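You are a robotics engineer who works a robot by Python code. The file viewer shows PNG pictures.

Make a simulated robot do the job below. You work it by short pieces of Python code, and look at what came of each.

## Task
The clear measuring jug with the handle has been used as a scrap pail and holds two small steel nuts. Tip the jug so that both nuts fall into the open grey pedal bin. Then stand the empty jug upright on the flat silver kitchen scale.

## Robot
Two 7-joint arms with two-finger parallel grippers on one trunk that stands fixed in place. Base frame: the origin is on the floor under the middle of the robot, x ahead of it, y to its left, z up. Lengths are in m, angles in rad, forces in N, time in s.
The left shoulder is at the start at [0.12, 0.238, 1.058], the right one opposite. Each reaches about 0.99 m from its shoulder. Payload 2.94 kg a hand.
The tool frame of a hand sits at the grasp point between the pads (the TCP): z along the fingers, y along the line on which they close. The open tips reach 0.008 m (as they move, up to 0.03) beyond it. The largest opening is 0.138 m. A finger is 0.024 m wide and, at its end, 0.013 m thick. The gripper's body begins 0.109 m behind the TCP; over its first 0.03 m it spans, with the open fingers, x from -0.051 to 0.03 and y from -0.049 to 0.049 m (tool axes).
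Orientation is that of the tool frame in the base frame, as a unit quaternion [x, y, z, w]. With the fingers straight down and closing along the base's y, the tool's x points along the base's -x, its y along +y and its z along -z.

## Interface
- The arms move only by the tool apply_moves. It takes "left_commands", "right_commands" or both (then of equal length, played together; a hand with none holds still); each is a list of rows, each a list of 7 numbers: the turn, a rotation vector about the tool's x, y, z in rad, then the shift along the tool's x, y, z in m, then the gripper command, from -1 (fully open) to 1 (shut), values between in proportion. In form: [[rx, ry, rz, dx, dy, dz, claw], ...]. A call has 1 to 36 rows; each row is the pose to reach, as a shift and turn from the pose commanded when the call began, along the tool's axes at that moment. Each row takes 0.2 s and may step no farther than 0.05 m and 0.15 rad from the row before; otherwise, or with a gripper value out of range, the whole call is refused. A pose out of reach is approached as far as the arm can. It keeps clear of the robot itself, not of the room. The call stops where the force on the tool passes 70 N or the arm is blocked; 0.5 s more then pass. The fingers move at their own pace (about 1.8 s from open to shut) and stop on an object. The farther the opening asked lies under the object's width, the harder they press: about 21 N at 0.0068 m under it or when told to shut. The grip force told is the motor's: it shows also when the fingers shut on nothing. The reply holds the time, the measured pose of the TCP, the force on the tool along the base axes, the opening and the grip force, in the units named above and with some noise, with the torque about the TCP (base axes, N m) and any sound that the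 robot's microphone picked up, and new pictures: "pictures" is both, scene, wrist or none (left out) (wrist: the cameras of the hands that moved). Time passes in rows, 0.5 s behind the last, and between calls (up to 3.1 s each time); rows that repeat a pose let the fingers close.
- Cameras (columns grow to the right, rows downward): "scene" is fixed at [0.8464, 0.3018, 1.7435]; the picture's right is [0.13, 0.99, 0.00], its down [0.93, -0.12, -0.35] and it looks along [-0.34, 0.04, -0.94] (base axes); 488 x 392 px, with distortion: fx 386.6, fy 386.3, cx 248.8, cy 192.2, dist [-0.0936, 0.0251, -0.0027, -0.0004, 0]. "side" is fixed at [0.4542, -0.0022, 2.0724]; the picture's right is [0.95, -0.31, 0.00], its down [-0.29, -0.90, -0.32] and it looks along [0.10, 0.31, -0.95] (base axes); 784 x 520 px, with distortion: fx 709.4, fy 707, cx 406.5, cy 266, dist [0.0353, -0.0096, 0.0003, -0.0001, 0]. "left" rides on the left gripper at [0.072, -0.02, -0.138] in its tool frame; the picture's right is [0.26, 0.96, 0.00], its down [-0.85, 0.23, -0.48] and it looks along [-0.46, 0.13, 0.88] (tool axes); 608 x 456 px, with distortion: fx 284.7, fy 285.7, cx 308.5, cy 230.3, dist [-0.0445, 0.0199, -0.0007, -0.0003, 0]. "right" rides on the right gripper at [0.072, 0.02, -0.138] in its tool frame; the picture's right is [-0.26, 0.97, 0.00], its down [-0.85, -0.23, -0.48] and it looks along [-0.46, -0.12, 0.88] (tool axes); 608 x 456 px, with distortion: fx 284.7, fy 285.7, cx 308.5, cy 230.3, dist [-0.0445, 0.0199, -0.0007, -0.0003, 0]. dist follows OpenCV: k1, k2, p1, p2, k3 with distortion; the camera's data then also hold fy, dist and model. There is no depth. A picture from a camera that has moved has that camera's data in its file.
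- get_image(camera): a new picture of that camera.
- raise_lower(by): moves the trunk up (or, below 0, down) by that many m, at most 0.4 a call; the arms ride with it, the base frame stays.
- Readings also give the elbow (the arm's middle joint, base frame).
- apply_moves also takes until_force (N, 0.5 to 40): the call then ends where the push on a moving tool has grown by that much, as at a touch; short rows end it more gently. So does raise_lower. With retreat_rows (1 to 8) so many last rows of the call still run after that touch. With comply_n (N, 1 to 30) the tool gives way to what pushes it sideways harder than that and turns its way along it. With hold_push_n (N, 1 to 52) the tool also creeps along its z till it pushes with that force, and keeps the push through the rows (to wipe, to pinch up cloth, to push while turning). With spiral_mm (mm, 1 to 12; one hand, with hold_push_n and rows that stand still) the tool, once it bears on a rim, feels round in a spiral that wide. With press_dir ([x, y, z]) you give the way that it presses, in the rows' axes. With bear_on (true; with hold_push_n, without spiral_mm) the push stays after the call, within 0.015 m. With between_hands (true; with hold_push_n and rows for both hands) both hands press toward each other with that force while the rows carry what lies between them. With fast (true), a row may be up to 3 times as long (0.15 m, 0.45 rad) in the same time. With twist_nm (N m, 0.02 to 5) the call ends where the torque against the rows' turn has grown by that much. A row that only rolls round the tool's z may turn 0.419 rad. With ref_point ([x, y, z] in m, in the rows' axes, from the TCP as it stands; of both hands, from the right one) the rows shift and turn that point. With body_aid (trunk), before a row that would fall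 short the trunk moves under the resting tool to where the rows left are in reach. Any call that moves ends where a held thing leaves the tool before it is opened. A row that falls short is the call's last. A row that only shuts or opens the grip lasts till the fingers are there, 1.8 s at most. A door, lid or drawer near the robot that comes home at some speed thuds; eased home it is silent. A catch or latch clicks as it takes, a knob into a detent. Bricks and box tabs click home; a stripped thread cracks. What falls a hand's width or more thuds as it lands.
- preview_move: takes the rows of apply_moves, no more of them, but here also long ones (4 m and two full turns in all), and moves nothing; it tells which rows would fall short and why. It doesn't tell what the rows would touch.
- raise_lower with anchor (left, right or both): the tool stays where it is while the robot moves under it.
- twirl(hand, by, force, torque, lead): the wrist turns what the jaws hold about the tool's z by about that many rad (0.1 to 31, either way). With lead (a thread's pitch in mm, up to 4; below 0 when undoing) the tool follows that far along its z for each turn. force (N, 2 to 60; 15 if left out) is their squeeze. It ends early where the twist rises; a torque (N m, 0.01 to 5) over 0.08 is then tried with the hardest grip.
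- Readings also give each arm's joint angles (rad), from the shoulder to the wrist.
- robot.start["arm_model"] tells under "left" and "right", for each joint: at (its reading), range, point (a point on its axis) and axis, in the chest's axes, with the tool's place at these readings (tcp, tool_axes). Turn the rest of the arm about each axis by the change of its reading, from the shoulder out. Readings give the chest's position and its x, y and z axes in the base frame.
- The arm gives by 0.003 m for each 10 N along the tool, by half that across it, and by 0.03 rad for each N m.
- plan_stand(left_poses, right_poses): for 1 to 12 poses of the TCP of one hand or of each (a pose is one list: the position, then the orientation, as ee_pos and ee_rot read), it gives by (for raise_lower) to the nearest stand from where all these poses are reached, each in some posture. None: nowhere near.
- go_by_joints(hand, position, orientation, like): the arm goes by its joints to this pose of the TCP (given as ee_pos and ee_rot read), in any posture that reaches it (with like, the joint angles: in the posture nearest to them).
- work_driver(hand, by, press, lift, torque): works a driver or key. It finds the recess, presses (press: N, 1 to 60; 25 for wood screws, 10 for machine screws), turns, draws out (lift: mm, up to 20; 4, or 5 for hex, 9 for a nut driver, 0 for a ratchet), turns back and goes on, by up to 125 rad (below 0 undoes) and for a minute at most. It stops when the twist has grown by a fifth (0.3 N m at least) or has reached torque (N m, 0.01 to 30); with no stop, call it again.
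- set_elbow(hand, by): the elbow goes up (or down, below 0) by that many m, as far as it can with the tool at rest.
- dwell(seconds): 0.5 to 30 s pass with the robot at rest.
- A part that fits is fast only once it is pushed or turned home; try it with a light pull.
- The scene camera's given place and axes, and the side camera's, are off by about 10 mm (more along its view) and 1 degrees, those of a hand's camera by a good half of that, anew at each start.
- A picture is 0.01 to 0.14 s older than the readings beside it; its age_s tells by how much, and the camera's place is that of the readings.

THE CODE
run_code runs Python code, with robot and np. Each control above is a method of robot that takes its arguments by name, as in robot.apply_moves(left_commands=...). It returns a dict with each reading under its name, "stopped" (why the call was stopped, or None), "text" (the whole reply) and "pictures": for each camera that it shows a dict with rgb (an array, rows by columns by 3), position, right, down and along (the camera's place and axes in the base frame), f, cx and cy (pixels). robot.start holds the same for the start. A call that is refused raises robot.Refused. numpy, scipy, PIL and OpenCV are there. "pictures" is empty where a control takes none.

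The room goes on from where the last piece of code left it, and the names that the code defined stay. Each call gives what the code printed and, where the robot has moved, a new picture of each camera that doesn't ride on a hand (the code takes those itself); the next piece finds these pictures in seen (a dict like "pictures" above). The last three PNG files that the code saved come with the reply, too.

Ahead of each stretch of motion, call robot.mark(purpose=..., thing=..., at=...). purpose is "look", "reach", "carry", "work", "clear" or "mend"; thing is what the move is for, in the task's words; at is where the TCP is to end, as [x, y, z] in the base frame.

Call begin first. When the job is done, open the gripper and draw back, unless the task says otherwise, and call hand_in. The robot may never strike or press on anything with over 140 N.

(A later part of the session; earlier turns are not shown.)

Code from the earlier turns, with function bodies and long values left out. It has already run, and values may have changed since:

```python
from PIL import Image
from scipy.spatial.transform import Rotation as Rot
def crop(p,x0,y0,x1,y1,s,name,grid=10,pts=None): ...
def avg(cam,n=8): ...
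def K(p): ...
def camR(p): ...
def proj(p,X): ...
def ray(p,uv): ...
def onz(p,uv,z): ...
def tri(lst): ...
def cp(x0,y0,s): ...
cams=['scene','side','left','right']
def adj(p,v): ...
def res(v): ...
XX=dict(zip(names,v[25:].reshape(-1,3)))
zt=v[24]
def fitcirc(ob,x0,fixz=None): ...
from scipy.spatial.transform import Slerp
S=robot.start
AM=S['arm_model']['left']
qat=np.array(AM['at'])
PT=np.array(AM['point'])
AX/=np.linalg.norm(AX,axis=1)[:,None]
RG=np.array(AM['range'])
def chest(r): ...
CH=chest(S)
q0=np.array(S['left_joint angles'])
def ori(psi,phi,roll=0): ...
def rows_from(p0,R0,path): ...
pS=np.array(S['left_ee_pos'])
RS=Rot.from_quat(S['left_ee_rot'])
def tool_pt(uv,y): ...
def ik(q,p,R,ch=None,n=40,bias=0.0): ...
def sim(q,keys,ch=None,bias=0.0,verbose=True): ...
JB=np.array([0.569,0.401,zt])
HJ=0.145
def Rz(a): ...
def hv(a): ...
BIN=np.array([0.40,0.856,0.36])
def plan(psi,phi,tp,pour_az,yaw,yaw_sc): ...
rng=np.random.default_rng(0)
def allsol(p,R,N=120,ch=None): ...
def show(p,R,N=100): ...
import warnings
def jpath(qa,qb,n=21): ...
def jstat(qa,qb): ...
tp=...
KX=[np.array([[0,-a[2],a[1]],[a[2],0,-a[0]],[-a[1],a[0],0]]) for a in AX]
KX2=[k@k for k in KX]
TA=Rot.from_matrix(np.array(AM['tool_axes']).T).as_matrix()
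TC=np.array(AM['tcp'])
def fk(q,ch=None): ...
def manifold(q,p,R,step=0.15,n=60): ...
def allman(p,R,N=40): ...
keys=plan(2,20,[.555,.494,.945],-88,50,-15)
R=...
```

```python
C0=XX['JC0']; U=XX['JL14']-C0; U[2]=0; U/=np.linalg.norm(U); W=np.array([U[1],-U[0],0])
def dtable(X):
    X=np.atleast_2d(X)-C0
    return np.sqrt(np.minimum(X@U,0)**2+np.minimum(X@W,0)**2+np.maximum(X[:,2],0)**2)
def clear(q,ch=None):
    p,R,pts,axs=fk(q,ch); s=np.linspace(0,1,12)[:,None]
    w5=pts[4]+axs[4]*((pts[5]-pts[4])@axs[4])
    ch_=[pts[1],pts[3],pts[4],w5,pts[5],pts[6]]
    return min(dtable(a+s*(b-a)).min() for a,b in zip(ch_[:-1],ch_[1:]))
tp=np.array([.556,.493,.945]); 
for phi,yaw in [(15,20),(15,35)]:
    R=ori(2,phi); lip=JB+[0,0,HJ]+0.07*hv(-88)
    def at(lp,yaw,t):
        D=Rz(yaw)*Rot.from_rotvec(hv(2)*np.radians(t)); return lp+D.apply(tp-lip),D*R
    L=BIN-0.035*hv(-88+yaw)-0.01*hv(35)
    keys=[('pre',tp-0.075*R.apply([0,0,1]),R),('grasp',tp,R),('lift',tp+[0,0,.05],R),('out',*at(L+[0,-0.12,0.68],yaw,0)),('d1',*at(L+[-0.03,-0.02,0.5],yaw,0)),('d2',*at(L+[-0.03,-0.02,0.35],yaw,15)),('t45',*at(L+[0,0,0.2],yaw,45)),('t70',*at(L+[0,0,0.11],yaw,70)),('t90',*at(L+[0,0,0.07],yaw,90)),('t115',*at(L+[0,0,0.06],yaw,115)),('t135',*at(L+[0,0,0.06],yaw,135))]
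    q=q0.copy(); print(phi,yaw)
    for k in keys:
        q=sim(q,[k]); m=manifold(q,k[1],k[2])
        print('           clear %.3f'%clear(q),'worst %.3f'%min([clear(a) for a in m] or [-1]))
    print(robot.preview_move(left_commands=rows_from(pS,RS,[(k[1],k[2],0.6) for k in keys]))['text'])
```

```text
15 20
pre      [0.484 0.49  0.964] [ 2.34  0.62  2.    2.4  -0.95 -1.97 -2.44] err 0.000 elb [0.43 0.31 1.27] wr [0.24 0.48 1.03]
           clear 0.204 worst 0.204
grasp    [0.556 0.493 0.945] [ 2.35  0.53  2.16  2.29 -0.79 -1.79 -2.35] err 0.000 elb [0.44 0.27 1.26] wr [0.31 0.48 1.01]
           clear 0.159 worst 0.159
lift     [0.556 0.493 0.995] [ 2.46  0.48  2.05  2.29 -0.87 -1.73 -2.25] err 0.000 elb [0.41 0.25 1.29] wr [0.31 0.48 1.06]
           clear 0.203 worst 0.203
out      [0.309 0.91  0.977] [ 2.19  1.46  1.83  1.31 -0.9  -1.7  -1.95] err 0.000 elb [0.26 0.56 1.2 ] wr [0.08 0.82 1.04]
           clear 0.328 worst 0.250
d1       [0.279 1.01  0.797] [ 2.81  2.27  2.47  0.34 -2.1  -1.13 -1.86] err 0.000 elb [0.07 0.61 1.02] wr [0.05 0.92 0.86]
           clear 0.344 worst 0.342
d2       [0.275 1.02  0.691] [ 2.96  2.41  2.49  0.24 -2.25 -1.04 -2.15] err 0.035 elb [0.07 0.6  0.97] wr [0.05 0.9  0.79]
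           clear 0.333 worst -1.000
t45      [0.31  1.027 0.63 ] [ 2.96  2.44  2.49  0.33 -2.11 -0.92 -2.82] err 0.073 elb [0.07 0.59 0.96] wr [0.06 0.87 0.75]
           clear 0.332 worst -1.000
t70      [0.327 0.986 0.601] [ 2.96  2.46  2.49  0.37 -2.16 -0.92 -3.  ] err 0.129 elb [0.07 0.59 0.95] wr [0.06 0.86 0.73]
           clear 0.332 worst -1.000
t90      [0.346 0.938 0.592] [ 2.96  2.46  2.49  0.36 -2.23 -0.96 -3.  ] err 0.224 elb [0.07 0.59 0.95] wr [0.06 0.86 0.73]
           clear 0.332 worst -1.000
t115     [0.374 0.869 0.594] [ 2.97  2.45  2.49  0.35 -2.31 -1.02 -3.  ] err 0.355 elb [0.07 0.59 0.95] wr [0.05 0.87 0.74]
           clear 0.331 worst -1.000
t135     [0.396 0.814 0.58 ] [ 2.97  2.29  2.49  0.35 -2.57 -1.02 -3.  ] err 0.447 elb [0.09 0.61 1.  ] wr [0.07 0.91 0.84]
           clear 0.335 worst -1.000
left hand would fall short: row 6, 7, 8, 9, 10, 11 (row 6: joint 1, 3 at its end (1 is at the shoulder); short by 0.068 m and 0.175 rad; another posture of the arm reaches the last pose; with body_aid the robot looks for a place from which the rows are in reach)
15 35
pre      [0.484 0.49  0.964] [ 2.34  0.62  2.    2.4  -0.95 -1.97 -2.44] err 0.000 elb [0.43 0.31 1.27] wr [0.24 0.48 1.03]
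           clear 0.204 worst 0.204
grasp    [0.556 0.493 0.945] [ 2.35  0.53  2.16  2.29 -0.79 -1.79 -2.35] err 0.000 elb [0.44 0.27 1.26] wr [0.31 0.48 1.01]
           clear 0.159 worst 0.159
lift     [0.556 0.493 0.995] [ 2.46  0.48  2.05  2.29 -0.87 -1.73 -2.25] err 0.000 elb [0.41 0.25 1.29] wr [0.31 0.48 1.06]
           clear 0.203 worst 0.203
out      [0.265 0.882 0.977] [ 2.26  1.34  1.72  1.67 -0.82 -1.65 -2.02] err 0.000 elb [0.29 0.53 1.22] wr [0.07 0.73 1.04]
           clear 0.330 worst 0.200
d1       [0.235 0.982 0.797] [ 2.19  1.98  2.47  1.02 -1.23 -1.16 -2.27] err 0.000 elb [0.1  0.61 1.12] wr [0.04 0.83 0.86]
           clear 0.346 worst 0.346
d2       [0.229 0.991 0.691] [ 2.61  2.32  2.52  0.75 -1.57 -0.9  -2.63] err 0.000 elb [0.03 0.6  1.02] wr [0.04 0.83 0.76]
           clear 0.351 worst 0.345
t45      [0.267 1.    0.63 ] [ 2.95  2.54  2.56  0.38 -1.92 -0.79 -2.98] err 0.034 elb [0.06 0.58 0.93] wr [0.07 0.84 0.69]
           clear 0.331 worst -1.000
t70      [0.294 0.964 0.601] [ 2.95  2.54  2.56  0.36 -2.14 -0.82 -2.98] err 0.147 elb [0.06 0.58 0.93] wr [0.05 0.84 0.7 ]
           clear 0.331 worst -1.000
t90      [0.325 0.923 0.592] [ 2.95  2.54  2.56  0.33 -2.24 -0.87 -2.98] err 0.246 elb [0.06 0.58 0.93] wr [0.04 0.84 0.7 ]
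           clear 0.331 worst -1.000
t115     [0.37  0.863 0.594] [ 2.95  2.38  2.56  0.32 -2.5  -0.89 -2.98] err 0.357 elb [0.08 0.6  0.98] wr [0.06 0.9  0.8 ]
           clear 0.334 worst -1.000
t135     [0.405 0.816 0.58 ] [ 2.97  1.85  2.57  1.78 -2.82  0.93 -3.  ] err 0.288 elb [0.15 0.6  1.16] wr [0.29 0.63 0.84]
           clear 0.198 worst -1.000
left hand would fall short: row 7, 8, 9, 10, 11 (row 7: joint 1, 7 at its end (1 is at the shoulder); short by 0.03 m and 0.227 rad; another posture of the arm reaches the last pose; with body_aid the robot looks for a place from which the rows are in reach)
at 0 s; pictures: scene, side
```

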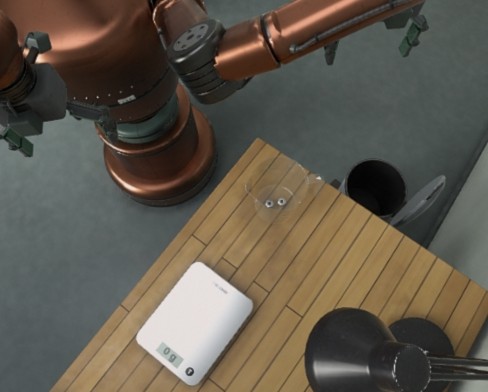

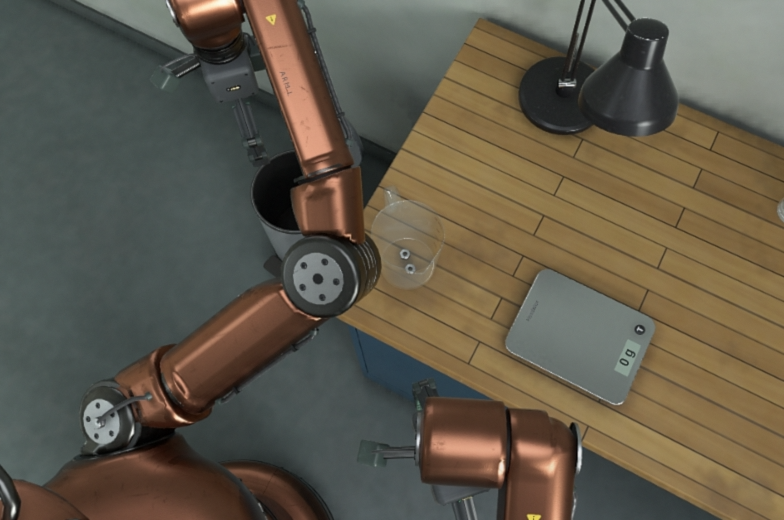

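```python
from scipy.interpolate import CubicSpline, PchipInterpolator
import time
PHI=20; RGRASP=ori(2,PHI); tp=np.array([.557,.493,.945]); lip=JB+[0,0,HJ]+0.07*hv(-88)
def Dm(yaw,t): return Rz(yaw)*Rot.from_rotvec(hv(2)*np.radians(t))
def key_lip(lp,yaw,t): return np.r_[lp+Dm(yaw,t).apply(tp-lip),yaw,t]
def curve(keys,n):
    keys=np.array(keys,float); d=np.diff(keys,axis=0)
    s=np.r_[0,np.cumsum(np.sqrt((d[:,:3]**2).sum(1)+(np.radians(d[:,3:])**2).sum(1)*0.2**2))]
    f=PchipInterpolator(s/s[-1],keys); return [(k[:3],Dm(k[3],k[4])*RGRASP) for k in f(np.linspace(0,1,n+1)[1:])]
def run(q,path,bias=0):
    qs=[];es=[]
    for p,R in path:
        q,e=ik(q,p,R,n=8,bias=bias); qs.append(q); es.append(e)
    return np.array(qs),np.array(es)
qL=sim(q0,[('pre',tp-0.075*RGRASP.apply([0,0,1]),RGRASP),('g',tp,RGRASP),('lift',tp+[0,0,.05],RGRASP)])
def mk(x1,y1,z1,w1,x2,y2,z2,w2,t2,yaw):
    L=BIN-0.035*hv(-88+yaw)-0.01*hv(35)
    return [np.r_[tp+[0,0,.05],0,0],[x1,y1,z1,w1,0],[x2,y2,z2,w2,t2],key_lip(L+[0,0,.11],yaw,70),key_lip(L+[0,0,.07],yaw,95),key_lip(L+[0,0,.06],yaw,130)]
t0=time.time(); out=[]
while time.time()-t0<40:
    v=rng.uniform([.25,.62,.97,0,.12,.75,.62,10,0,25],[.42,.85,1.02,40,.28,.98,.85,60,40,60])
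    pa=curve(mk(*v),40); qs,es=run(qL,pa)
    if es.max()>2e-3: continue
    cl=min(clear(q) for q in qs); mg=np.minimum(qs-RG[:,0],RG[:,1]-qs).min(0)
    out.append((cl,mg,v,np.abs(np.diff(qs,axis=0)).max()))
out.sort(key=lambda o:-o[0]); print(len(out))
for cl,mg,v,dq in out[:15]: print('%.3f'%cl,mg.round(2),v.round(2),'%.2f'%dq)
print()
for cl,mg,v,dq in sorted(out,key=lambda o:-o[1].min())[:8]: print('%.3f'%cl,mg.round(2),v.round(2),'%.2f'%dq)
```

```text
pre      [0.487 0.491 0.971] [ 2.3   0.5   1.91  2.39 -0.97 -1.96 -2.28] err 0.000 elb [0.44 0.27 1.25] wr [0.25 0.48 1.06]
g        [0.557 0.493 0.945] [ 2.28  0.4   2.06  2.29 -0.8  -1.79 -2.18] err 0.000 elb [0.45 0.23 1.23] wr [0.32 0.48 1.03]
lift     [0.557 0.493 0.995] [ 2.38  0.36  1.96  2.27 -0.89 -1.74 -2.09] err 0.000 elb [0.43 0.21 1.26] wr [0.32 0.48 1.08]
103
0.113 [0.61 0.62 0.01 0.25 1.4  0.01 0.  ] [ 0.36  0.7   1.   12.29  0.27  0.94  0.78 41.23 27.93 36.29] 0.60
0.097 [0.5  0.61 0.02 0.1  1.38 0.01 0.01] [ 0.26  0.66  1.01 25.75  0.25  0.92  0.84 42.14 35.85 38.85] 0.68
0.091 [0.61 0.59 0.02 0.25 1.35 0.07 0.01] [ 0.28  0.82  1.   28.49  0.25  0.93  0.75 53.54 36.56 40.69] 0.58
0.090 [0.62 0.61 0.01 0.32 1.42 0.25 0.  ] [ 0.36  0.85  1.02 28.37  0.13  0.81  0.81 54.76 33.9  37.42] 0.55
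0.090 [0.62 0.6  0.01 0.31 1.35 0.14 0.  ] [ 0.41  0.81  1.01  9.66  0.25  0.97  0.66 53.48 23.56 40.53] 0.53
0.088 [0.36 0.57 0.   0.   1.42 0.26 0.  ] [ 0.35  0.63  0.97 34.25  0.26  0.84  0.83 42.19 30.82 41.03] 0.48
0.086 [0.6  0.57 0.01 0.12 1.39 0.   0.01] [ 0.27  0.7   0.97 32.72  0.28  0.91  0.71 47.15 39.88 41.51] 0.51
0.085 [0.59 0.66 0.01 0.14 1.29 0.28 0.02] [ 0.36  0.7   1.   38.35  0.27  0.83  0.71 39.28 37.37 34.62] 0.57
0.083 [0.6  0.55 0.   0.25 1.44 0.27 0.02] [ 0.39  0.77  0.98 37.15  0.27  0.85  0.79 49.95 23.27 42.68] 0.42
0.082 [0.61 0.58 0.01 0.24 1.43 0.01 0.  ] [ 0.27  0.78  1.   22.21  0.22  0.95  0.75 51.9  38.9  42.37] 0.46
0.081 [0.62 0.56 0.01 0.27 1.44 0.01 0.01] [ 0.31  0.8   1.   12.57  0.25  0.88  0.77 29.49 33.02 43.06] 0.43
0.081 [0.62 0.56 0.01 0.29 1.41 0.12 0.  ] [ 0.39  0.77  0.97 14.68  0.27  0.92  0.81 58.84 38.17 42.69] 0.46
0.081 [0.61 0.56 0.01 0.27 1.43 0.22 0.  ] [ 0.4   0.79  0.97 31.23  0.25  0.82  0.81 28.66  4.46 43.05] 0.46
0.079 [0.6  0.58 0.01 0.23 1.47 0.22 0.  ] [ 0.38  0.7   0.98 28.47  0.28  0.85  0.85 52.12 38.89 39.38] 0.49
0.078 [0.59 0.55 0.01 0.2  1.44 0.28 0.  ] [ 0.39  0.69  1.01 31.6   0.24  0.84  0.85 39.59 33.84 43.2 ] 0.42

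0.040 [0.62 0.53 0.02 0.3  1.54 0.21 0.02] [ 0.39  0.84  1.01 22.58  0.27  0.78  0.75 54.67 25.98 45.89] 0.36
0.055 [0.6  0.59 0.01 0.23 1.41 0.29 0.02] [ 0.4   0.74  1.   38.66  0.22  0.86  0.64 48.   36.26 39.32] 0.59
0.097 [0.5  0.61 0.02 0.1  1.38 0.01 0.01] [ 0.26  0.66  1.01 25.75  0.25  0.92  0.84 42.14 35.85 38.85] 0.68
0.065 [0.6  0.54 0.01 0.22 1.45 0.23 0.01] [ 0.37  0.72  0.98 31.03  0.27  0.79  0.83 50.37 37.26 43.51] 0.39
0.057 [0.6  0.61 0.01 0.27 1.45 0.24 0.01] [ 0.4   0.76  1.02 25.61  0.28  0.86  0.65 51.77 29.7  37.7 ] 0.65
0.077 [0.61 0.57 0.01 0.26 1.45 0.07 0.01] [ 0.27  0.79  1.   31.    0.26  0.79  0.78 50.57  9.72 42.13] 0.44
0.085 [0.59 0.66 0.01 0.14 1.29 0.28 0.02] [ 0.36  0.7   1.   38.35  0.27  0.83  0.71 39.28 37.37 34.62] 0.57
0.064 [0.62 0.53 0.01 0.29 1.55 0.07 0.01] [ 0.36  0.78  1.01 11.2   0.27  0.86  0.78 44.98 36.06 46.85] 0.32
at 0 s; pictures: none, as the robot has not moved
```

```python
th=np.linspace(0,2*np.pi,16,endpoint=False)
jugW=np.r_[np.c_[JB[0]+.049*np.cos(th),JB[1]+.049*np.sin(th),np.full(16,zt)],np.c_[JB[0]+.06*np.cos(th),JB[1]+.06*np.sin(th),np.full(16,zt+HJ)],[lip]]
jugT=RGRASP.inv().apply(jugW-tp); upT=RGRASP.inv().apply([0,0,1])
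NL=hv(36); TL=hv(126); LIDC=BIN+0.128*NL+[0,0,0.13]
def dlid(X):
    X=X-LIDC; a=X@NL; r=np.sqrt((X@TL)**2+X[:,2]**2); return np.hypot(a,np.maximum(r-0.125,0))
def evalj(qa,qb,n=25):
    qs=[qa+(qb-qa)*s for s in np.linspace(0,1,n)]; F=[fk(q) for q in qs]; T=np.array([f[0] for f in F])
    u=T[-1]-T[0]; s=np.clip((T-T[0])@u/(u@u),0,1); dev=np.linalg.norm(T-T[0]-s[:,None]*u,axis=1).max()
    tilt=np.degrees([np.arccos(np.clip(f[1].apply(upT)[2],-1,1)) for f in F]); J=[f[0]+f[1].apply(jugT) for f in F]
    return dict(dev=dev,len=np.linalg.norm(np.diff(T,axis=0),axis=1).sum(),rot=sum((F[i+1][1]*F[i][1].inv()).magnitude() for i in range(n-1)),tilt=tilt.max(),cl=min(clear(q) for q in qs),jt=min(dtable(j).min() for j in J),jl=min(dlid(j).min() for j in J),sink=min(T[0,2],T[-1,2])-T[:,2].min())
def fmt(d): return ' '.join(f'{k} {v:.2f}' for k,v in d.items())
res_=[]
As=[]
for A in [[.50,.60,1.0,5,0],[.45,.70,1.0,10,0],[.40,.80,1.0,15,0],[.33,.88,.97,25,0]]:
    qs,es=run(qL,curve([np.r_[tp+[0,0,.05],0,0],A],12)); As.append((A,qs[-1]))
for yaw in [40,55]:
    L=BIN-0.035*hv(-88+yaw)-0.01*hv(35)
    for t,h in [(0,.42),(25,.3),(50,.18)]:
        k=key_lip(L+[0,0,h]-0.03*NL,yaw,t); p=k[:3]; R=Dm(yaw,t)*RGRASP
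        for m in allman(p,R,25):
            for q in m[::2]:
                for A,qa in As:
                    d=evalj(qa,q,13); res_.append((d,A,yaw,t,q))
good=[r for r in res_ if r[0]['dev']<0.19 and r[0]['cl']>0.13 and r[0]['jl']>0.03 and r[0]['jt']>0.02 and fk(r[4])[2][3][0]<0.15]
print(len(res_),len(good))
for d,A,yaw,t,q in sorted(good,key=lambda r:r[0]['rot']-np.radians(r[3])*0.7+3*r[0]['dev'])[:30]: print(fmt(d),A,yaw,t,q.round(2),fk(q)[2][3].round(2))
```

```text
1216 38
dev 0.01 len 0.29 rot 0.28 tilt 2.87 cl 0.31 jt 0.25 jl 0.14 sink 0.00 [0.33, 0.88, 0.97, 25, 0] 40 0 [ 2.43  2.11  2.44  1.   -1.33 -0.94 -2.38] [0.07 0.61 1.09]
dev 0.03 len 0.30 rot 0.27 tilt 1.42 cl 0.31 jt 0.25 jl 0.14 sink 0.00 [0.33, 0.88, 0.97, 25, 0] 40 0 [ 2.59  2.08  2.2   1.   -1.26 -0.98 -2.37] [0.08 0.61 1.09]
dev 0.06 len 0.32 rot 0.28 tilt 2.57 cl 0.31 jt 0.25 jl 0.14 sink 0.00 [0.33, 0.88, 0.97, 25, 0] 40 0 [ 2.77  2.06  1.97  0.99 -1.2  -1.01 -2.36] [0.09 0.61 1.09]
dev 0.01 len 0.38 rot 0.45 tilt 3.11 cl 0.32 jt 0.16 jl 0.14 sink 0.00 [0.4, 0.8, 1.0, 15, 0] 40 0 [ 2.43  2.11  2.44  1.   -1.33 -0.94 -2.38] [0.07 0.61 1.09]
dev 0.03 len 0.38 rot 0.44 tilt 1.44 cl 0.32 jt 0.16 jl 0.14 sink 0.00 [0.4, 0.8, 1.0, 15, 0] 40 0 [ 2.59  2.08  2.2   1.   -1.26 -0.98 -2.37] [0.08 0.61 1.09]
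dev 0.08 len 0.34 rot 0.32 tilt 4.34 cl 0.31 jt 0.25 jl 0.14 sink 0.00 [0.33, 0.88, 0.97, 25, 0] 40 0 [ 2.95  2.06  1.74  0.99 -1.15 -1.03 -2.35] [0.1  0.61 1.08]
dev 0.02 len 0.29 rot 0.53 tilt 2.33 cl 0.31 jt 0.25 jl 0.16 sink 0.00 [0.33, 0.88, 0.97, 25, 0] 55 0 [ 2.11  1.93  2.54  1.44 -0.81 -1.08 -2.63] [0.11 0.61 1.13]
dev 0.07 len 0.40 rot 0.45 tilt 3.05 cl 0.32 jt 0.16 jl 0.14 sink 0.00 [0.4, 0.8, 1.0, 15, 0] 40 0 [ 2.77  2.06  1.97  0.99 -1.2  -1.01 -2.36] [0.09 0.61 1.09]
dev 0.03 len 0.30 rot 0.55 tilt 4.19 cl 0.31 jt 0.25 jl 0.16 sink 0.00 [0.33, 0.88, 0.97, 25, 0] 55 0 [ 2.32  1.93  2.33  1.43 -0.8  -1.08 -2.63] [0.11 0.61 1.13]
dev 0.03 len 0.46 rot 0.56 tilt 4.33 cl 0.32 jt 0.07 jl 0.13 sink 0.00 [0.45, 0.7, 1.0, 10, 0] 40 0 [ 2.43  2.11  2.44  1.   -1.33 -0.94 -2.38] [0.07 0.61 1.09]
dev 0.04 len 0.46 rot 0.53 tilt 1.45 cl 0.32 jt 0.07 jl 0.14 sink 0.00 [0.45, 0.7, 1.0, 10, 0] 40 0 [ 2.59  2.08  2.2   1.   -1.26 -0.98 -2.37] [0.08 0.61 1.09]
dev 0.05 len 0.31 rot 0.58 tilt 6.02 cl 0.31 jt 0.25 jl 0.16 sink 0.00 [0.33, 0.88, 0.97, 25, 0] 55 0 [ 2.53  1.93  2.11  1.42 -0.79 -1.08 -2.63] [0.11 0.61 1.13]
dev 0.02 len 0.38 rot 0.70 tilt 1.93 cl 0.32 jt 0.16 jl 0.16 sink 0.00 [0.4, 0.8, 1.0, 15, 0] 55 0 [ 2.11  1.93  2.54  1.44 -0.81 -1.08 -2.63] [0.11 0.61 1.13]
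dev 0.08 len 0.49 rot 0.54 tilt 2.91 cl 0.32 jt 0.07 jl 0.14 sink 0.00 [0.45, 0.7, 1.0, 10, 0] 40 0 [ 2.77  2.06  1.97  0.99 -1.2  -1.01 -2.36] [0.09 0.61 1.09]
dev 0.10 len 0.44 rot 0.49 tilt 5.26 cl 0.32 jt 0.16 jl 0.14 sink 0.00 [0.4, 0.8, 1.0, 15, 0] 40 0 [ 2.95  2.06  1.74  0.99 -1.15 -1.03 -2.35] [0.1  0.61 1.08]
dev 0.03 len 0.38 rot 0.72 tilt 4.24 cl 0.32 jt 0.16 jl 0.16 sink 0.00 [0.4, 0.8, 1.0, 15, 0] 55 0 [ 2.32  1.93  2.33  1.43 -0.8  -1.08 -2.63] [0.11 0.61 1.13]
dev 0.07 len 0.34 rot 0.61 tilt 7.77 cl 0.31 jt 0.25 jl 0.16 sink 0.00 [0.33, 0.88, 0.97, 25, 0] 55 0 [ 2.74  1.93  1.9   1.41 -0.77 -1.08 -2.62] [0.11 0.61 1.13]
dev 0.07 len 0.57 rot 0.62 tilt 1.86 cl 0.28 jt 0.04 jl 0.14 sink 0.00 [0.5, 0.6, 1.0, 5, 0] 40 0 [ 2.59  2.08  2.2   1.   -1.26 -0.98 -2.37] [0.08 0.61 1.09]
dev 0.04 len 0.45 rot 0.79 tilt 0.43 cl 0.32 jt 0.07 jl 0.15 sink 0.00 [0.45, 0.7, 1.0, 10, 0] 55 0 [ 2.11  1.93  2.54  1.44 -0.81 -1.08 -2.63] [0.11 0.61 1.13]
dev 0.11 len 0.52 rot 0.57 tilt 5.59 cl 0.32 jt 0.07 jl 0.14 sink 0.00 [0.45, 0.7, 1.0, 10, 0] 40 0 [ 2.95  2.06  1.74  0.99 -1.15 -1.03 -2.35] [0.1  0.61 1.08]
dev 0.04 len 0.46 rot 0.79 tilt 2.85 cl 0.32 jt 0.07 jl 0.16 sink 0.00 [0.45, 0.7, 1.0, 10, 0] 55 0 [ 2.32  1.93  2.33  1.43 -0.8  -1.08 -2.63] [0.11 0.61 1.13]
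dev 0.06 len 0.40 rot 0.75 tilt 6.54 cl 0.32 jt 0.16 jl 0.16 sink 0.00 [0.4, 0.8, 1.0, 15, 0] 55 0 [ 2.53  1.93  2.11  1.42 -0.79 -1.08 -2.63] [0.11 0.61 1.13]
dev 0.09 len 0.36 rot 0.65 tilt 9.40 cl 0.31 jt 0.25 jl 0.16 sink 0.00 [0.33, 0.88, 0.97, 25, 0] 55 0 [ 2.95  1.93  1.69  1.41 -0.76 -1.08 -2.62] [0.11 0.61 1.13]
dev 0.10 len 0.59 rot 0.63 tilt 3.54 cl 0.28 jt 0.05 jl 0.14 sink 0.00 [0.5, 0.6, 1.0, 5, 0] 40 0 [ 2.77  2.06  1.97  0.99 -1.2  -1.01 -2.36] [0.09 0.61 1.09]
dev 0.06 len 0.47 rot 0.82 tilt 5.74 cl 0.32 jt 0.07 jl 0.16 sink 0.00 [0.45, 0.7, 1.0, 10, 0] 55 0 [ 2.53  1.93  2.11  1.42 -0.79 -1.08 -2.63] [0.11 0.61 1.13]
dev 0.08 len 0.42 rot 0.78 tilt 8.75 cl 0.32 jt 0.16 jl 0.16 sink 0.00 [0.4, 0.8, 1.0, 15, 0] 55 0 [ 2.74  1.93  1.9   1.41 -0.77 -1.08 -2.62] [0.11 0.61 1.13]
dev 0.06 len 0.55 rot 0.88 tilt 1.96 cl 0.28 jt 0.02 jl 0.15 sink 0.00 [0.5, 0.6, 1.0, 5, 0] 55 0 [ 2.32  1.93  2.33  1.43 -0.8  -1.08 -2.63] [0.11 0.61 1.13]
dev 0.14 len 0.63 rot 0.67 tilt 6.69 cl 0.28 jt 0.05 jl 0.14 sink 0.00 [0.5, 0.6, 1.0, 5, 0] 40 0 [ 2.95  2.06  1.74  0.99 -1.15 -1.03 -2.35] [0.1  0.61 1.08]
dev 0.10 len 0.50 rot 0.86 tilt 8.51 cl 0.32 jt 0.07 jl 0.16 sink 0.00 [0.45, 0.7, 1.0, 10, 0] 55 0 [ 2.74  1.93  1.9   1.41 -0.77 -1.08 -2.62] [0.11 0.61 1.13]
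dev 0.09 len 0.57 rot 0.90 tilt 5.38 cl 0.28 jt 0.04 jl 0.16 sink 0.00 [0.5, 0.6, 1.0, 5, 0] 55 0 [ 2.53  1.93  2.11  1.42 -0.79 -1.08 -2.63] [0.11 0.61 1.13]
at 0 s; pictures: none, as the robot has not moved
```

```python
good=[r for r in res_ if r[4][0]<1.2 and r[0]['cl']>0.10]
for d,A,yaw,t,q in sorted(good,key=lambda r:r[0]['dev'])[:30]: print(fmt(d),A,yaw,t,q.round(2),fk(q)[2][3].round(2))
for A,qa in As:
    p,R=fk(qa)[:2]; print(A,qa.round(2))
    for q in manifold(qa,p,R)[::3]: print('   ',q.round(2),fk(q)[2][3].round(2),'%.2f'%clear(q))
```

```text
dev 0.05 len 0.32 rot 0.52 tilt 0.68 cl 0.19 jt 0.25 jl 0.14 sink 0.00 [0.33, 0.88, 0.97, 25, 0] 55 0 [ 1.18  1.12  2.52  1.61 -0.15 -1.47 -1.84] [0.32 0.55 0.97]
dev 0.06 len 0.33 rot 0.53 tilt 0.61 cl 0.15 jt 0.25 jl 0.14 sink 0.00 [0.33, 0.88, 0.97, 25, 0] 55 0 [ 1.08  0.97  2.42  1.65 -0.02 -1.49 -1.67] [0.33 0.53 0.92]
dev 0.06 len 0.33 rot 0.29 tilt 2.60 cl 0.19 jt 0.25 jl 0.12 sink 0.00 [0.33, 0.88, 0.97, 25, 0] 40 0 [ 0.89  1.06  2.44  1.31 -0.01 -1.56 -1.65] [0.28 0.56 0.9 ]
dev 0.07 len 0.40 rot 0.70 tilt 1.77 cl 0.19 jt 0.16 jl 0.13 sink 0.00 [0.4, 0.8, 1.0, 15, 0] 55 0 [ 1.18  1.12  2.52  1.61 -0.15 -1.47 -1.84] [0.32 0.55 0.97]
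dev 0.07 len 0.34 rot 0.53 tilt 0.89 cl 0.11 jt 0.25 jl 0.13 sink 0.00 [0.33, 0.88, 0.97, 25, 0] 55 0 [ 0.98  0.83  2.32  1.68  0.11 -1.48 -1.49] [0.33 0.5  0.86]
dev 0.07 len 0.34 rot 0.30 tilt 3.77 cl 0.16 jt 0.25 jl 0.11 sink 0.00 [0.33, 0.88, 0.97, 25, 0] 40 0 [ 0.8   0.94  2.32  1.35  0.17 -1.56 -1.51] [0.27 0.54 0.86]
dev 0.07 len 0.41 rot 0.70 tilt 1.76 cl 0.14 jt 0.15 jl 0.13 sink 0.00 [0.4, 0.8, 1.0, 15, 0] 55 0 [ 1.08  0.97  2.42  1.65 -0.02 -1.49 -1.67] [0.33 0.53 0.92]
dev 0.08 len 0.41 rot 0.46 tilt 2.95 cl 0.18 jt 0.16 jl 0.11 sink 0.00 [0.4, 0.8, 1.0, 15, 0] 40 0 [ 0.89  1.06  2.44  1.31 -0.01 -1.56 -1.65] [0.28 0.56 0.9 ]
dev 0.08 len 0.48 rot 0.81 tilt 4.46 cl 0.18 jt 0.06 jl 0.13 sink 0.00 [0.45, 0.7, 1.0, 10, 0] 55 0 [ 1.18  1.12  2.52  1.61 -0.15 -1.47 -1.84] [0.32 0.55 0.97]
dev 0.08 len 0.42 rot 0.70 tilt 1.94 cl 0.11 jt 0.16 jl 0.12 sink 0.00 [0.4, 0.8, 1.0, 15, 0] 55 0 [ 0.98  0.83  2.32  1.68  0.11 -1.48 -1.49] [0.33 0.5  0.86]
dev 0.08 len 0.35 rot 0.33 tilt 5.25 cl 0.14 jt 0.25 jl 0.11 sink 0.00 [0.33, 0.88, 0.97, 25, 0] 40 0 [ 0.7   0.83  2.19  1.39  0.33 -1.53 -1.36] [0.26 0.52 0.82]
dev 0.08 len 0.42 rot 0.46 tilt 3.59 cl 0.15 jt 0.16 jl 0.11 sink 0.00 [0.4, 0.8, 1.0, 15, 0] 40 0 [ 0.8   0.94  2.32  1.35  0.17 -1.56 -1.51] [0.27 0.54 0.86]
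dev 0.08 len 0.48 rot 0.81 tilt 4.38 cl 0.13 jt 0.06 jl 0.13 sink 0.00 [0.45, 0.7, 1.0, 10, 0] 55 0 [ 1.08  0.97  2.42  1.65 -0.02 -1.49 -1.67] [0.33 0.53 0.92]
dev 0.08 len 0.39 rot 0.55 tilt 25.00 cl 0.16 jt 0.23 jl 0.08 sink 0.00 [0.33, 0.88, 0.97, 25, 0] 40 25 [ 0.87  0.96  2.49  1.32  0.12 -1.39 -2.12] [0.28 0.54 0.87]
dev 0.08 len 0.39 rot 0.70 tilt 25.00 cl 0.11 jt 0.23 jl 0.10 sink 0.00 [0.33, 0.88, 0.97, 25, 0] 55 25 [ 1.03  0.84  2.46  1.64  0.16 -1.29 -2.08] [0.34 0.5  0.87]
dev 0.09 len 0.49 rot 0.57 tilt 5.19 cl 0.16 jt 0.06 jl 0.11 sink 0.00 [0.45, 0.7, 1.0, 10, 0] 40 0 [ 0.89  1.06  2.44  1.31 -0.01 -1.56 -1.65] [0.28 0.56 0.9 ]
dev 0.09 len 0.49 rot 0.56 tilt 5.23 cl 0.13 jt 0.07 jl 0.10 sink 0.00 [0.45, 0.7, 1.0, 10, 0] 40 0 [ 0.8   0.94  2.32  1.35  0.17 -1.56 -1.51] [0.27 0.54 0.86]
dev 0.09 len 0.43 rot 0.47 tilt 4.89 cl 0.12 jt 0.16 jl 0.10 sink 0.00 [0.4, 0.8, 1.0, 15, 0] 40 0 [ 0.7   0.83  2.19  1.39  0.33 -1.53 -1.36] [0.26 0.52 0.82]
dev 0.09 len 0.37 rot 0.37 tilt 7.27 cl 0.13 jt 0.25 jl 0.11 sink 0.00 [0.33, 0.88, 0.97, 25, 0] 40 0 [ 0.59  0.73  2.07  1.43  0.49 -1.47 -1.21] [0.23 0.5  0.78]
dev 0.09 len 0.47 rot 0.64 tilt 25.00 cl 0.15 jt 0.16 jl 0.07 sink 0.00 [0.4, 0.8, 1.0, 15, 0] 40 25 [ 0.87  0.96  2.49  1.32  0.12 -1.39 -2.12] [0.28 0.54 0.87]
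dev 0.09 len 0.43 rot 0.50 tilt 6.86 cl 0.10 jt 0.16 jl 0.10 sink 0.00 [0.4, 0.8, 1.0, 15, 0] 40 0 [ 0.59  0.73  2.07  1.43  0.49 -1.47 -1.21] [0.23 0.5  0.78]
dev 0.09 len 0.40 rot 0.55 tilt 25.00 cl 0.14 jt 0.23 jl 0.07 sink 0.00 [0.33, 0.88, 0.97, 25, 0] 40 25 [ 0.79  0.84  2.35  1.35  0.27 -1.37 -1.97] [0.28 0.52 0.83]
dev 0.09 len 0.38 rot 0.45 tilt 9.93 cl 0.12 jt 0.25 jl 0.10 sink 0.00 [0.33, 0.88, 0.97, 25, 0] 40 0 [ 0.46  0.65  1.93  1.46  0.63 -1.39 -1.07] [0.19 0.49 0.75]
dev 0.09 len 0.47 rot 0.83 tilt 25.00 cl 0.10 jt 0.16 jl 0.09 sink 0.00 [0.4, 0.8, 1.0, 15, 0] 55 25 [ 1.03  0.84  2.46  1.64  0.16 -1.29 -2.08] [0.34 0.5  0.87]
dev 0.10 len 0.54 rot 0.71 tilt 25.00 cl 0.13 jt 0.07 jl 0.08 sink 0.00 [0.45, 0.7, 1.0, 10, 0] 40 25 [ 0.87  0.96  2.49  1.32  0.12 -1.39 -2.12] [0.28 0.54 0.87]
dev 0.10 len 0.58 rot 0.92 tilt 7.10 cl 0.17 jt 0.00 jl 0.13 sink 0.00 [0.5, 0.6, 1.0, 5, 0] 55 0 [ 1.18  1.12  2.52  1.61 -0.15 -1.47 -1.84] [0.32 0.55 0.97]
dev 0.10 len 0.58 rot 0.91 tilt 6.80 cl 0.12 jt 0.00 jl 0.13 sink 0.00 [0.5, 0.6, 1.0, 5, 0] 55 0 [ 1.08  0.97  2.42  1.65 -0.02 -1.49 -1.67] [0.33 0.53 0.92]
dev 0.10 len 0.48 rot 0.65 tilt 25.00 cl 0.12 jt 0.16 jl 0.07 sink 0.00 [0.4, 0.8, 1.0, 15, 0] 40 25 [ 0.79  0.84  2.35  1.35  0.27 -1.37 -1.97] [0.28 0.52 0.83]
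dev 0.10 len 0.42 rot 0.55 tilt 25.00 cl 0.12 jt 0.24 jl 0.07 sink 0.00 [0.33, 0.88, 0.97, 25, 0] 40 25 [ 0.69  0.73  2.2   1.39  0.41 -1.32 -1.81] [0.26 0.5  0.79]
dev 0.10 len 0.40 rot 0.57 tilt 13.29 cl 0.12 jt 0.25 jl 0.10 sink 0.00 [0.33, 0.88, 0.97, 25, 0] 40 0 [ 0.32  0.58  1.79  1.48  0.77 -1.28 -0.94] [0.15 0.48 0.73]
[0.5, 0.6, 1.0, 5, 0] [ 2.31  0.64  1.84  2.12 -0.96 -1.82 -2.11]
    [ 2.14  0.57  1.77  2.14 -0.84 -1.97 -1.97] [0.46 0.31 1.2 ] 0.28
    [ 2.39  0.67  1.88  2.11 -1.01 -1.74 -2.16] [0.41 0.32 1.28] 0.28
    [ 2.66  0.8   1.96  2.09 -1.15 -1.48 -2.32] [0.34 0.35 1.35] 0.28
    [ 2.94  0.93  2.    2.07 -1.27 -1.21 -2.43] [0.25 0.39 1.38] 0.28
[0.45, 0.7, 1.0, 10, 0] [ 2.25  0.87  1.79  1.92 -0.95 -1.83 -2.06]
    [ 2.08  0.82  1.74  1.94 -0.82 -1.97 -1.93] [0.43 0.4  1.2 ] 0.29
    [ 2.34  0.9   1.81  1.91 -1.02 -1.75 -2.11] [0.38 0.41 1.27] 0.33
    [ 2.63  0.99  1.85  1.89 -1.19 -1.5  -2.24] [0.31 0.42 1.33] 0.35
    [ 2.94  1.08  1.86  1.87 -1.34 -1.24 -2.33] [0.23 0.44 1.36] 0.35
[0.4, 0.8, 1.0, 15, 0] [ 2.2   1.09  1.77  1.67 -0.92 -1.78 -1.96]
    [ 1.93  1.02  1.73  1.7  -0.69 -1.96 -1.79] [0.4  0.47 1.16] 0.27
    [ 2.2   1.09  1.77  1.67 -0.92 -1.78 -1.96] [0.36 0.47 1.23] 0.32
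    [ 2.5   1.16  1.78  1.64 -1.13 -1.57 -2.09] [0.3  0.48 1.28] 0.35
    [ 2.82  1.22  1.76  1.62 -1.32 -1.34 -2.17] [0.24 0.48 1.32] 0.37
[0.33, 0.88, 0.97, 25, 0] [ 2.11  1.27  1.81  1.53 -0.85 -1.68 -1.92]
    [ 1.46  1.08  1.79  1.64 -0.28 -1.99 -1.48] [0.37 0.53 1.04] 0.21
    [ 1.72  1.17  1.82  1.59 -0.54 -1.88 -1.69] [0.36 0.53 1.11] 0.25
    [ 2.01  1.25  1.82  1.54 -0.78 -1.74 -1.87] [0.33 0.52 1.18] 0.30
    [ 2.33  1.32  1.78  1.51 -0.99 -1.56 -2.  ] [0.29 0.52 1.23] 0.33
    [ 2.67  1.37  1.71  1.48 -1.17 -1.38 -2.1 ] [0.23 0.53 1.27] 0.36
at 0 s; pictures: none, as the robot has not moved
```

```python
def pourkeys(yaw,tend=135):
    L=BIN-0.035*hv(-88+yaw)-0.01*hv(35)
    return [key_lip(L+[0,0,.11]-0.02*NL,yaw,70),key_lip(L+[0,0,.07],yaw,95),key_lip(L+[0,0,.06],yaw,tend)]
t0=time.time(); out=[]
while time.time()-t0<45:
    v=rng.uniform([.15,.72,.85,10, .08,.85,.60,25,0, 35],[.36,.95,1.0,50, .25,1.02,.80,60,45, 60])
    A=[*v[:4],0]; B=v[4:9]; yaw=v[9]
    qs,es=run(qL,curve([np.r_[tp+[0,0,.05],0,0],[.45,.66,1.0,8,0],A],12))
    if es.max()>2e-3: continue
    qa=qs[-1]; p=B[:3]; R=Dm(B[3],B[4])*RGRASP
    m=manifold([0.2,0.55,1.6,1.5,0.7,-1.1,-0.9],p,R,step=0.25)
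    for qb in m:
        if not(-0.45<qb[0]<0.4): continue
        d=evalj(qa,qb,13)
        if d['cl']<0.15 or d['dev']>0.17 or d['jl']<0.06 or d['sink']>0.03: continue
        qs,es=run(qb,curve([B]+pourkeys(yaw),20))
        if es.max()>2e-3: continue
        mg=np.minimum(qs-RG[:,0],RG[:,1]-qs).min(); cl2=min(clear(q) for q in qs)
        tot=np.linalg.norm(np.array(A[:3])-tp)+d['len']+np.linalg.norm(B[:3]-pourkeys(yaw)[0][:3])
        out.append((tot,d,v,qb,mg,cl2,qs[-1],np.abs(np.diff(qs,axis=0)).max()))
print(len(out))
for tot,d,v,qb,mg,cl2,qe,dq in sorted([o for o in out if o[4]>0.15 and o[5]>0.16],key=lambda o:o[0])[:20]: print('%.2f'%tot,fmt(d),v.round(2),'\n      ',qb.round(2),fk(qb)[2][3].round(2),'mg %.2f cl2 %.2f dq %.2f'%(mg,cl2,dq),qe.round(2))
```

```text
288
1.01 dev 0.10 len 0.34 rot 0.95 tilt 27.74 cl 0.16 jt 0.25 jl 0.19 sink 0.00 [ 0.33  0.89  0.87 14.08  0.12  0.97  0.74 42.86 21.   39.35] 
       [ 0.05  0.47  1.73  1.63  0.89 -1.11 -1.08] [0.04 0.45 0.71] mg 0.27 cl2 0.18 dq 0.11 [ 0.1   0.21  0.72  1.24  0.66  0.57 -2.74]
1.03 dev 0.13 len 0.33 rot 1.21 tilt 17.30 cl 0.16 jt 0.29 jl 0.16 sink 0.00 [ 0.31  0.93  0.85 18.74  0.23  0.96  0.79 54.07  7.58 35.19] 
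       [ 0.21  0.47  1.49  1.77  0.46 -1.06 -0.47] [0.11 0.44 0.71] mg 0.58 cl2 0.19 dq 0.13 [ 0.15  0.18  0.84  1.15  0.25  0.58 -2.4 ]
1.04 dev 0.13 len 0.37 rot 1.13 tilt 31.66 cl 0.17 jt 0.25 jl 0.20 sink 0.00 [ 0.33  0.89  0.87 14.08  0.12  0.97  0.74 42.86 21.   39.35] 
       [-0.08  0.44  1.6   1.64  0.96 -0.99 -0.98] [-0.    0.44  0.72] mg 0.45 cl2 0.17 dq 0.10 [ 0.18  0.16  0.86  1.19  0.37  0.55 -2.56]
1.04 dev 0.11 len 0.36 rot 1.09 tilt 33.57 cl 0.15 jt 0.33 jl 0.16 sink 0.00 [ 0.25  0.91  0.85 10.24  0.12  0.91  0.64 45.8  29.53 41.42] 
       [ 0.21  0.24  1.81  1.69  0.85 -0.98 -1.42] [0.09 0.37 0.67] mg 0.16 cl2 0.17 dq 0.11 [ 0.1   0.22  0.7   1.26  0.77  0.58 -2.84]
1.06 dev 0.13 len 0.37 rot 1.26 tilt 37.64 cl 0.16 jt 0.33 jl 0.17 sink 0.00 [ 0.25  0.91  0.85 10.24  0.12  0.91  0.64 45.8  29.53 41.42] 
       [ 0.09  0.21  1.67  1.7   0.89 -0.86 -1.31] [0.05 0.36 0.67] mg 0.35 cl2 0.17 dq 0.08 [ 0.19  0.16  0.85  1.21  0.47  0.55 -2.66]
1.06 dev 0.12 len 0.33 rot 0.87 tilt 26.99 cl 0.15 jt 0.34 jl 0.19 sink 0.00 [ 0.24  0.93  0.87 30.36  0.16  0.98  0.74 50.52 20.05 36.07] 
       [ 0.18  0.44  1.65  1.68  0.62 -1.02 -0.92] [0.09 0.44 0.7 ] mg 0.30 cl2 0.19 dq 0.13 [ 0.04  0.26  0.63  1.24  0.71  0.59 -2.7 ]
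1.09 dev 0.16 len 0.42 rot 1.33 tilt 36.03 cl 0.17 jt 0.25 jl 0.20 sink 0.00 [ 0.33  0.89  0.87 14.08  0.12  0.97  0.74 42.86 21.   39.35] 
       [-0.2   0.43  1.48  1.65  1.01 -0.86 -0.88] [-0.05  0.43  0.73] mg 0.53 cl2 0.16 dq 0.09 [ 0.24  0.13  0.97  1.14  0.15  0.56 -2.41]
1.10 dev 0.10 len 0.39 rot 0.76 tilt 28.74 cl 0.18 jt 0.27 jl 0.16 sink 0.00 [ 0.35  0.93  0.91 14.39  0.09  0.97  0.74 31.81 24.61 41.68] 
       [-0.09  0.52  1.78  1.49  1.17 -1.21 -1.33] [-0.01  0.46  0.74] mg 0.23 cl2 0.17 dq 0.11 [ 0.14  0.19  0.77  1.24  0.64  0.56 -2.77]
1.11 dev 0.11 len 0.41 rot 0.93 tilt 32.53 cl 0.18 jt 0.27 jl 0.18 sink 0.00 [ 0.35  0.93  0.91 14.39  0.09  0.97  0.74 31.81 24.61 41.68] 
       [-0.2   0.49  1.65  1.5   1.28 -1.08 -1.27] [-0.05  0.45  0.75] mg 0.40 cl2 0.16 dq 0.09 [ 0.21  0.14  0.9   1.19  0.38  0.55 -2.6 ]
1.12 dev 0.17 len 0.41 rot 1.40 tilt 20.24 cl 0.17 jt 0.29 jl 0.16 sink 0.00 [ 0.31  0.93  0.85 18.74  0.23  0.96  0.79 54.07  7.58 35.19] 
       [ 0.07  0.47  1.38  1.78  0.49 -0.97 -0.32] [0.06 0.44 0.71] mg 0.55 cl2 0.18 dq 0.12 [ 0.23  0.15  0.99  1.1  -0.01  0.6  -2.24]
1.12 dev 0.10 len 0.37 rot 0.84 tilt 27.95 cl 0.15 jt 0.29 jl 0.21 sink 0.00 [ 0.31  0.92  0.97 20.27  0.12  1.01  0.8  51.06 23.3  36.21] 
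       [-0.03  0.54  1.57  1.63  0.69 -0.96 -0.78] [0.02 0.47 0.73] mg 0.48 cl2 0.19 dq 0.11 [ 0.12  0.2   0.78  1.19  0.42  0.57 -2.52]
1.13 dev 0.14 len 0.39 rot 1.05 tilt 30.33 cl 0.16 jt 0.34 jl 0.19 sink 0.00 [ 0.24  0.93  0.87 30.36  0.16  0.98  0.74 50.52 20.05 36.07] 
       [ 0.06  0.42  1.53  1.69  0.65 -0.92 -0.78] [0.05 0.43 0.7 ] mg 0.52 cl2 0.19 dq 0.12 [ 0.13  0.19  0.8   1.18  0.36  0.57 -2.49]
1.14 dev 0.16 len 0.47 rot 1.05 tilt 31.58 cl 0.16 jt 0.31 jl 0.13 sink 0.00 [ 0.28  0.94  0.86 44.    0.2   1.01  0.72 35.57 16.66 41.57] 
       [ 0.1   0.61  1.64  1.36  0.97 -1.07 -1.16] [0.07 0.49 0.74] mg 0.34 cl2 0.16 dq 0.10 [ 0.19  0.16  0.85  1.21  0.47  0.55 -2.66]
1.15 dev 0.12 len 0.40 rot 0.99 tilt 30.75 cl 0.16 jt 0.29 jl 0.21 sink 0.00 [ 0.31  0.92  0.97 20.27  0.12  1.01  0.8  51.06 23.3  36.21] 
       [-0.16  0.53  1.45  1.64  0.72 -0.85 -0.64] [-0.02  0.46  0.75] mg 0.56 cl2 0.18 dq 0.10 [ 0.2   0.16  0.92  1.13  0.15  0.58 -2.35]
1.19 dev 0.14 len 0.44 rot 1.17 tilt 33.91 cl 0.17 jt 0.29 jl 0.22 sink 0.00 [ 0.31  0.92  0.97 20.27  0.12  1.01  0.8  51.06 23.3  36.21] 
       [-0.28  0.54  1.34  1.64  0.73 -0.74 -0.5 ] [-0.06  0.46  0.76] mg 0.53 cl2 0.17 dq 0.10 [ 0.26  0.13  1.04  1.09 -0.07  0.61 -2.22]
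1.20 dev 0.15 len 0.48 rot 0.81 tilt 34.37 cl 0.16 jt 0.34 jl 0.14 sink 0.00 [ 0.23  0.92  0.96 14.87  0.16  1.01  0.73 41.9  32.54 41.02] 
       [ 0.19  0.56  1.74  1.46  0.78 -1.02 -1.38] [0.1  0.47 0.73] mg 0.17 cl2 0.18 dq 0.12 [ 0.09  0.22  0.69  1.26  0.77  0.58 -2.84]
1.21 dev 0.15 len 0.41 rot 1.05 tilt 33.63 cl 0.19 jt 0.33 jl 0.24 sink 0.00 [ 0.24  0.92  0.89 24.11  0.09  0.97  0.79 36.13 21.17 36.6 ] 
       [-0.19  0.52  1.68  1.61  1.15 -1.12 -1.05] [-0.04  0.46  0.75] mg 0.26 cl2 0.19 dq 0.12 [ 0.03  0.27  0.62  1.25  0.76  0.59 -2.74]
1.21 dev 0.17 len 0.48 rot 1.03 tilt 38.75 cl 0.17 jt 0.28 jl 0.22 sink 0.00 [ 0.23  0.82  0.92 14.62  0.08  1.01  0.77 42.3  28.31 35.51] 
       [-0.04  0.58  1.74  1.49  0.95 -1.07 -1.21] [0.01 0.48 0.75] mg 0.16 cl2 0.20 dq 0.40 [-0.04  0.36  0.47  1.28  0.99  0.66 -2.84]
1.22 dev 0.16 len 0.50 rot 0.89 tilt 37.21 cl 0.17 jt 0.35 jl 0.15 sink 0.00 [ 0.23  0.92  0.96 14.87  0.16  1.01  0.73 41.9  32.54 41.02] 
       [ 0.07  0.53  1.61  1.47  0.85 -0.91 -1.27] [0.06 0.46 0.72] mg 0.37 cl2 0.17 dq 0.09 [ 0.19  0.16  0.85  1.2   0.44  0.55 -2.63]
1.22 dev 0.12 len 0.44 rot 0.70 tilt 17.67 cl 0.21 jt 0.37 jl 0.17 sink 0.00 [ 0.21  0.95  0.88 20.38  0.09  0.97  0.71 36.41  5.31 39.68] 
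       [-0.04  0.56  1.83  1.38  1.14 -1.28 -1.09] [0.01 0.47 0.74] mg 0.16 cl2 0.18 dq 0.14 [ 0.06  0.25  0.64  1.27  0.83  0.59 -2.84]
at 0 s; pictures: none, as the robot has not moved
```

```python
def gcmd(w): return float(np.clip(1-2*w/0.138,-1,1))
def ease(n,a=0.3,b=0.3):
    t=(np.arange(n)+0.5)/n; v=np.minimum(1,np.minimum(t/a,(1-t)/b)); v=np.sin(v*np.pi/2); s=np.cumsum(v); return s/s[-1]
def steps(rows):
    r=np.r_[[np.zeros(7)],np.array(rows)]
    return np.linalg.norm(np.diff(r[:,3:6],axis=0),axis=1).max().round(4),max((Rot.from_rotvec(r[i+1,:3])*Rot.from_rotvec(r[i,:3]).inv()).magnitude() for i in range(len(r)-1)).round(3)
pre=tp-0.08*RGRASP.apply([0,0,1]); c1=np.array([0.42,0.51,1.01]); sl=Slerp([0,1],Rot.concatenate([RS,RGRASP]))
path=[((1-s)**2*pS+2*s*(1-s)*c1+s*s*pre,sl(s),gcmd(0.138+(0.028-0.138)*min(1,(i+1)/10))) for i,s in enumerate(ease(15))]
rows=rows_from(pS,RS,path); print(steps(rows),pre)
qs,es=run(q0,[(p,R) for p,R,g in path]); print(qs.round(2),es.max())
print(robot.preview_move(left_commands=rows)['text'])
```

```text
Traceback (most recent call last):
  File "code18", line 10, in <module>
    rows=rows_from(pS,RS,path); print(steps(rows),pre)
                                      ~~~~~^^^^^^
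  File "code18", line 7, in steps
    return np.linalg.norm(np.diff(r[:,3:6],axis=0),axis=1).max().round(4),max((Rot.from_rotvec(r[i+1,:3])*Rot.from_rotvec(r[i,:3]).inv()).magnitude() for i in range(len(r)-1)).round(3)
                                                                          ^^^^^^^^^^^^^^^^^^^^^^^^^^^^^^^^^^^^^^^^^^^^^^^^^^^^^^^^^^^^^^^^^^^^^^^^^^^^^^^^^^^^^^^^^^^^^^^^^^^^^^^^^^^
AttributeError: 'float' object has no attribute 'round'
at 0 s; pictures: none, as the robot has not moved
```

```python
def steps(rows):
    r=np.r_[[np.zeros(7)],np.array(rows)]
    return round(float(np.linalg.norm(np.diff(r[:,3:6],axis=0),axis=1).max()),4),round(max((Rot.from_rotvec(r[i+1,:3])*Rot.from_rotvec(r[i,:3]).inv()).magnitude() for i in range(len(r)-1)),3)
print(steps(rows),pre)
qs,es=run(q0,[(p,R) for p,R,g in path]); print(qs.round(2),es.max())
print(robot.preview_move(left_commands=rows)['text'])
```

```text
(0.0232, 0.104) [0.48187039 0.49037642 0.97236161]
[[ 2.22  0.55  1.39  1.39 -1.99 -2.   -1.64]
 [ 2.22  0.52  1.39  1.46 -1.96 -1.98 -1.66]
 [ 2.23  0.48  1.4   1.56 -1.91 -1.96 -1.68]
 [ 2.23  0.45  1.42  1.67 -1.84 -1.93 -1.72]
 [ 2.24  0.41  1.44  1.79 -1.77 -1.9  -1.76]
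 [ 2.25  0.39  1.47  1.89 -1.69 -1.88 -1.8 ]
 [ 2.26  0.37  1.5   1.99 -1.61 -1.86 -1.85]
 [ 2.28  0.36  1.54  2.08 -1.52 -1.85 -1.91]
 [ 2.29  0.36  1.58  2.17 -1.43 -1.85 -1.97]
 [ 2.3   0.38  1.64  2.24 -1.34 -1.86 -2.04]
 [ 2.3   0.4   1.7   2.3  -1.23 -1.88 -2.11]
 [ 2.3   0.44  1.77  2.35 -1.14 -1.91 -2.18]
 [ 2.3   0.47  1.84  2.38 -1.05 -1.94 -2.24]
 [ 2.3   0.49  1.88  2.39 -1.   -1.96 -2.27]
 [ 2.3   0.5   1.9   2.4  -0.98 -1.97 -2.29]] 0.00010956134355049987
every row is in reach
at 0 s; pictures: scene, side
```

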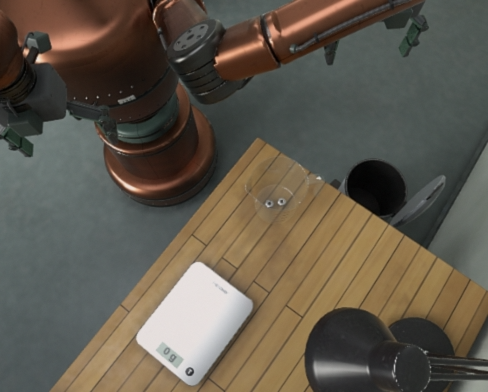

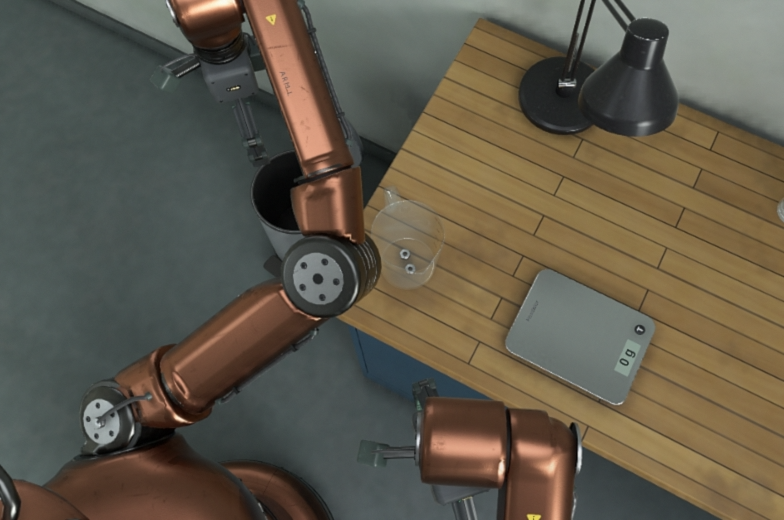

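```python
cur=[pS.copy(),RS]; last=S
def go(path,**kw):
    global last,CH
    rows=rows_from(cur[0],cur[1],path)
    r=robot.apply_moves(left_commands=rows,**kw); last=r; CH=chest(r)
    if r['stopped']: cur[0]=np.array(r['left_ee_pos']); cur[1]=Rot.from_quat(r['left_ee_rot'])
    else: cur[0]=np.array(path[-1][0]); cur[1]=path[-1][1]
    print('\n'.join(l for l in r['text'].split('\n') if not l.startswith('right_') or 'ee_pos' in l))
    print('pose err',(np.array(r['left_ee_pos'])-path[-1][0]).round(4),(Rot.from_quat(r['left_ee_rot'])*path[-1][1].inv()).as_rotvec().round(4))
    return r
robot.mark(purpose="reach",thing="the handle of the clear measuring jug",at=[float(a) for a in tp])
r=go(path)
P1={c:avg(c) for c in cams}; R1=r
Image.fromarray(P1['left']['rgb']).resize((1216,912),Image.BICUBIC).save('c.png')
```

```text
time_s: 3.5
left_ee_pos: [0.4826, 0.4897, 0.9731]
left_ee_rot: [-0.014, 0.819, 0.013, 0.573]
left_force: [0.7, 0.4, 0.2]
left_moment: [-0.02, 0.01, 0.0]
left_finger_gap: 0.0283
left_grasp_force: 0.0
left_joint angles: [2.508, 0.611, 1.977, 2.384, -1.082, -1.754, -2.442]
left_elbow: [0.3906, 0.2917, 1.3122]
right_ee_pos: [0.5084, 0.0399, 1.1632]
left joints allow a turn about the tool's z of: [0.698, -5.585]
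trunk travel left (down, up): [-0.204, 0.53]
chest position: [0.0764, 0.0002, 1.0338]
chest axes: [[0.9772, -0.0001, -0.2122], [0.0, 1.0, -0.0003], [0.2122, 0.0003, 0.9772]]
pose err [ 0.0007 -0.0007  0.0007] [0.0052 0.0009 0.003 ]
at 3 s; pictures: scene, side, c.png
```

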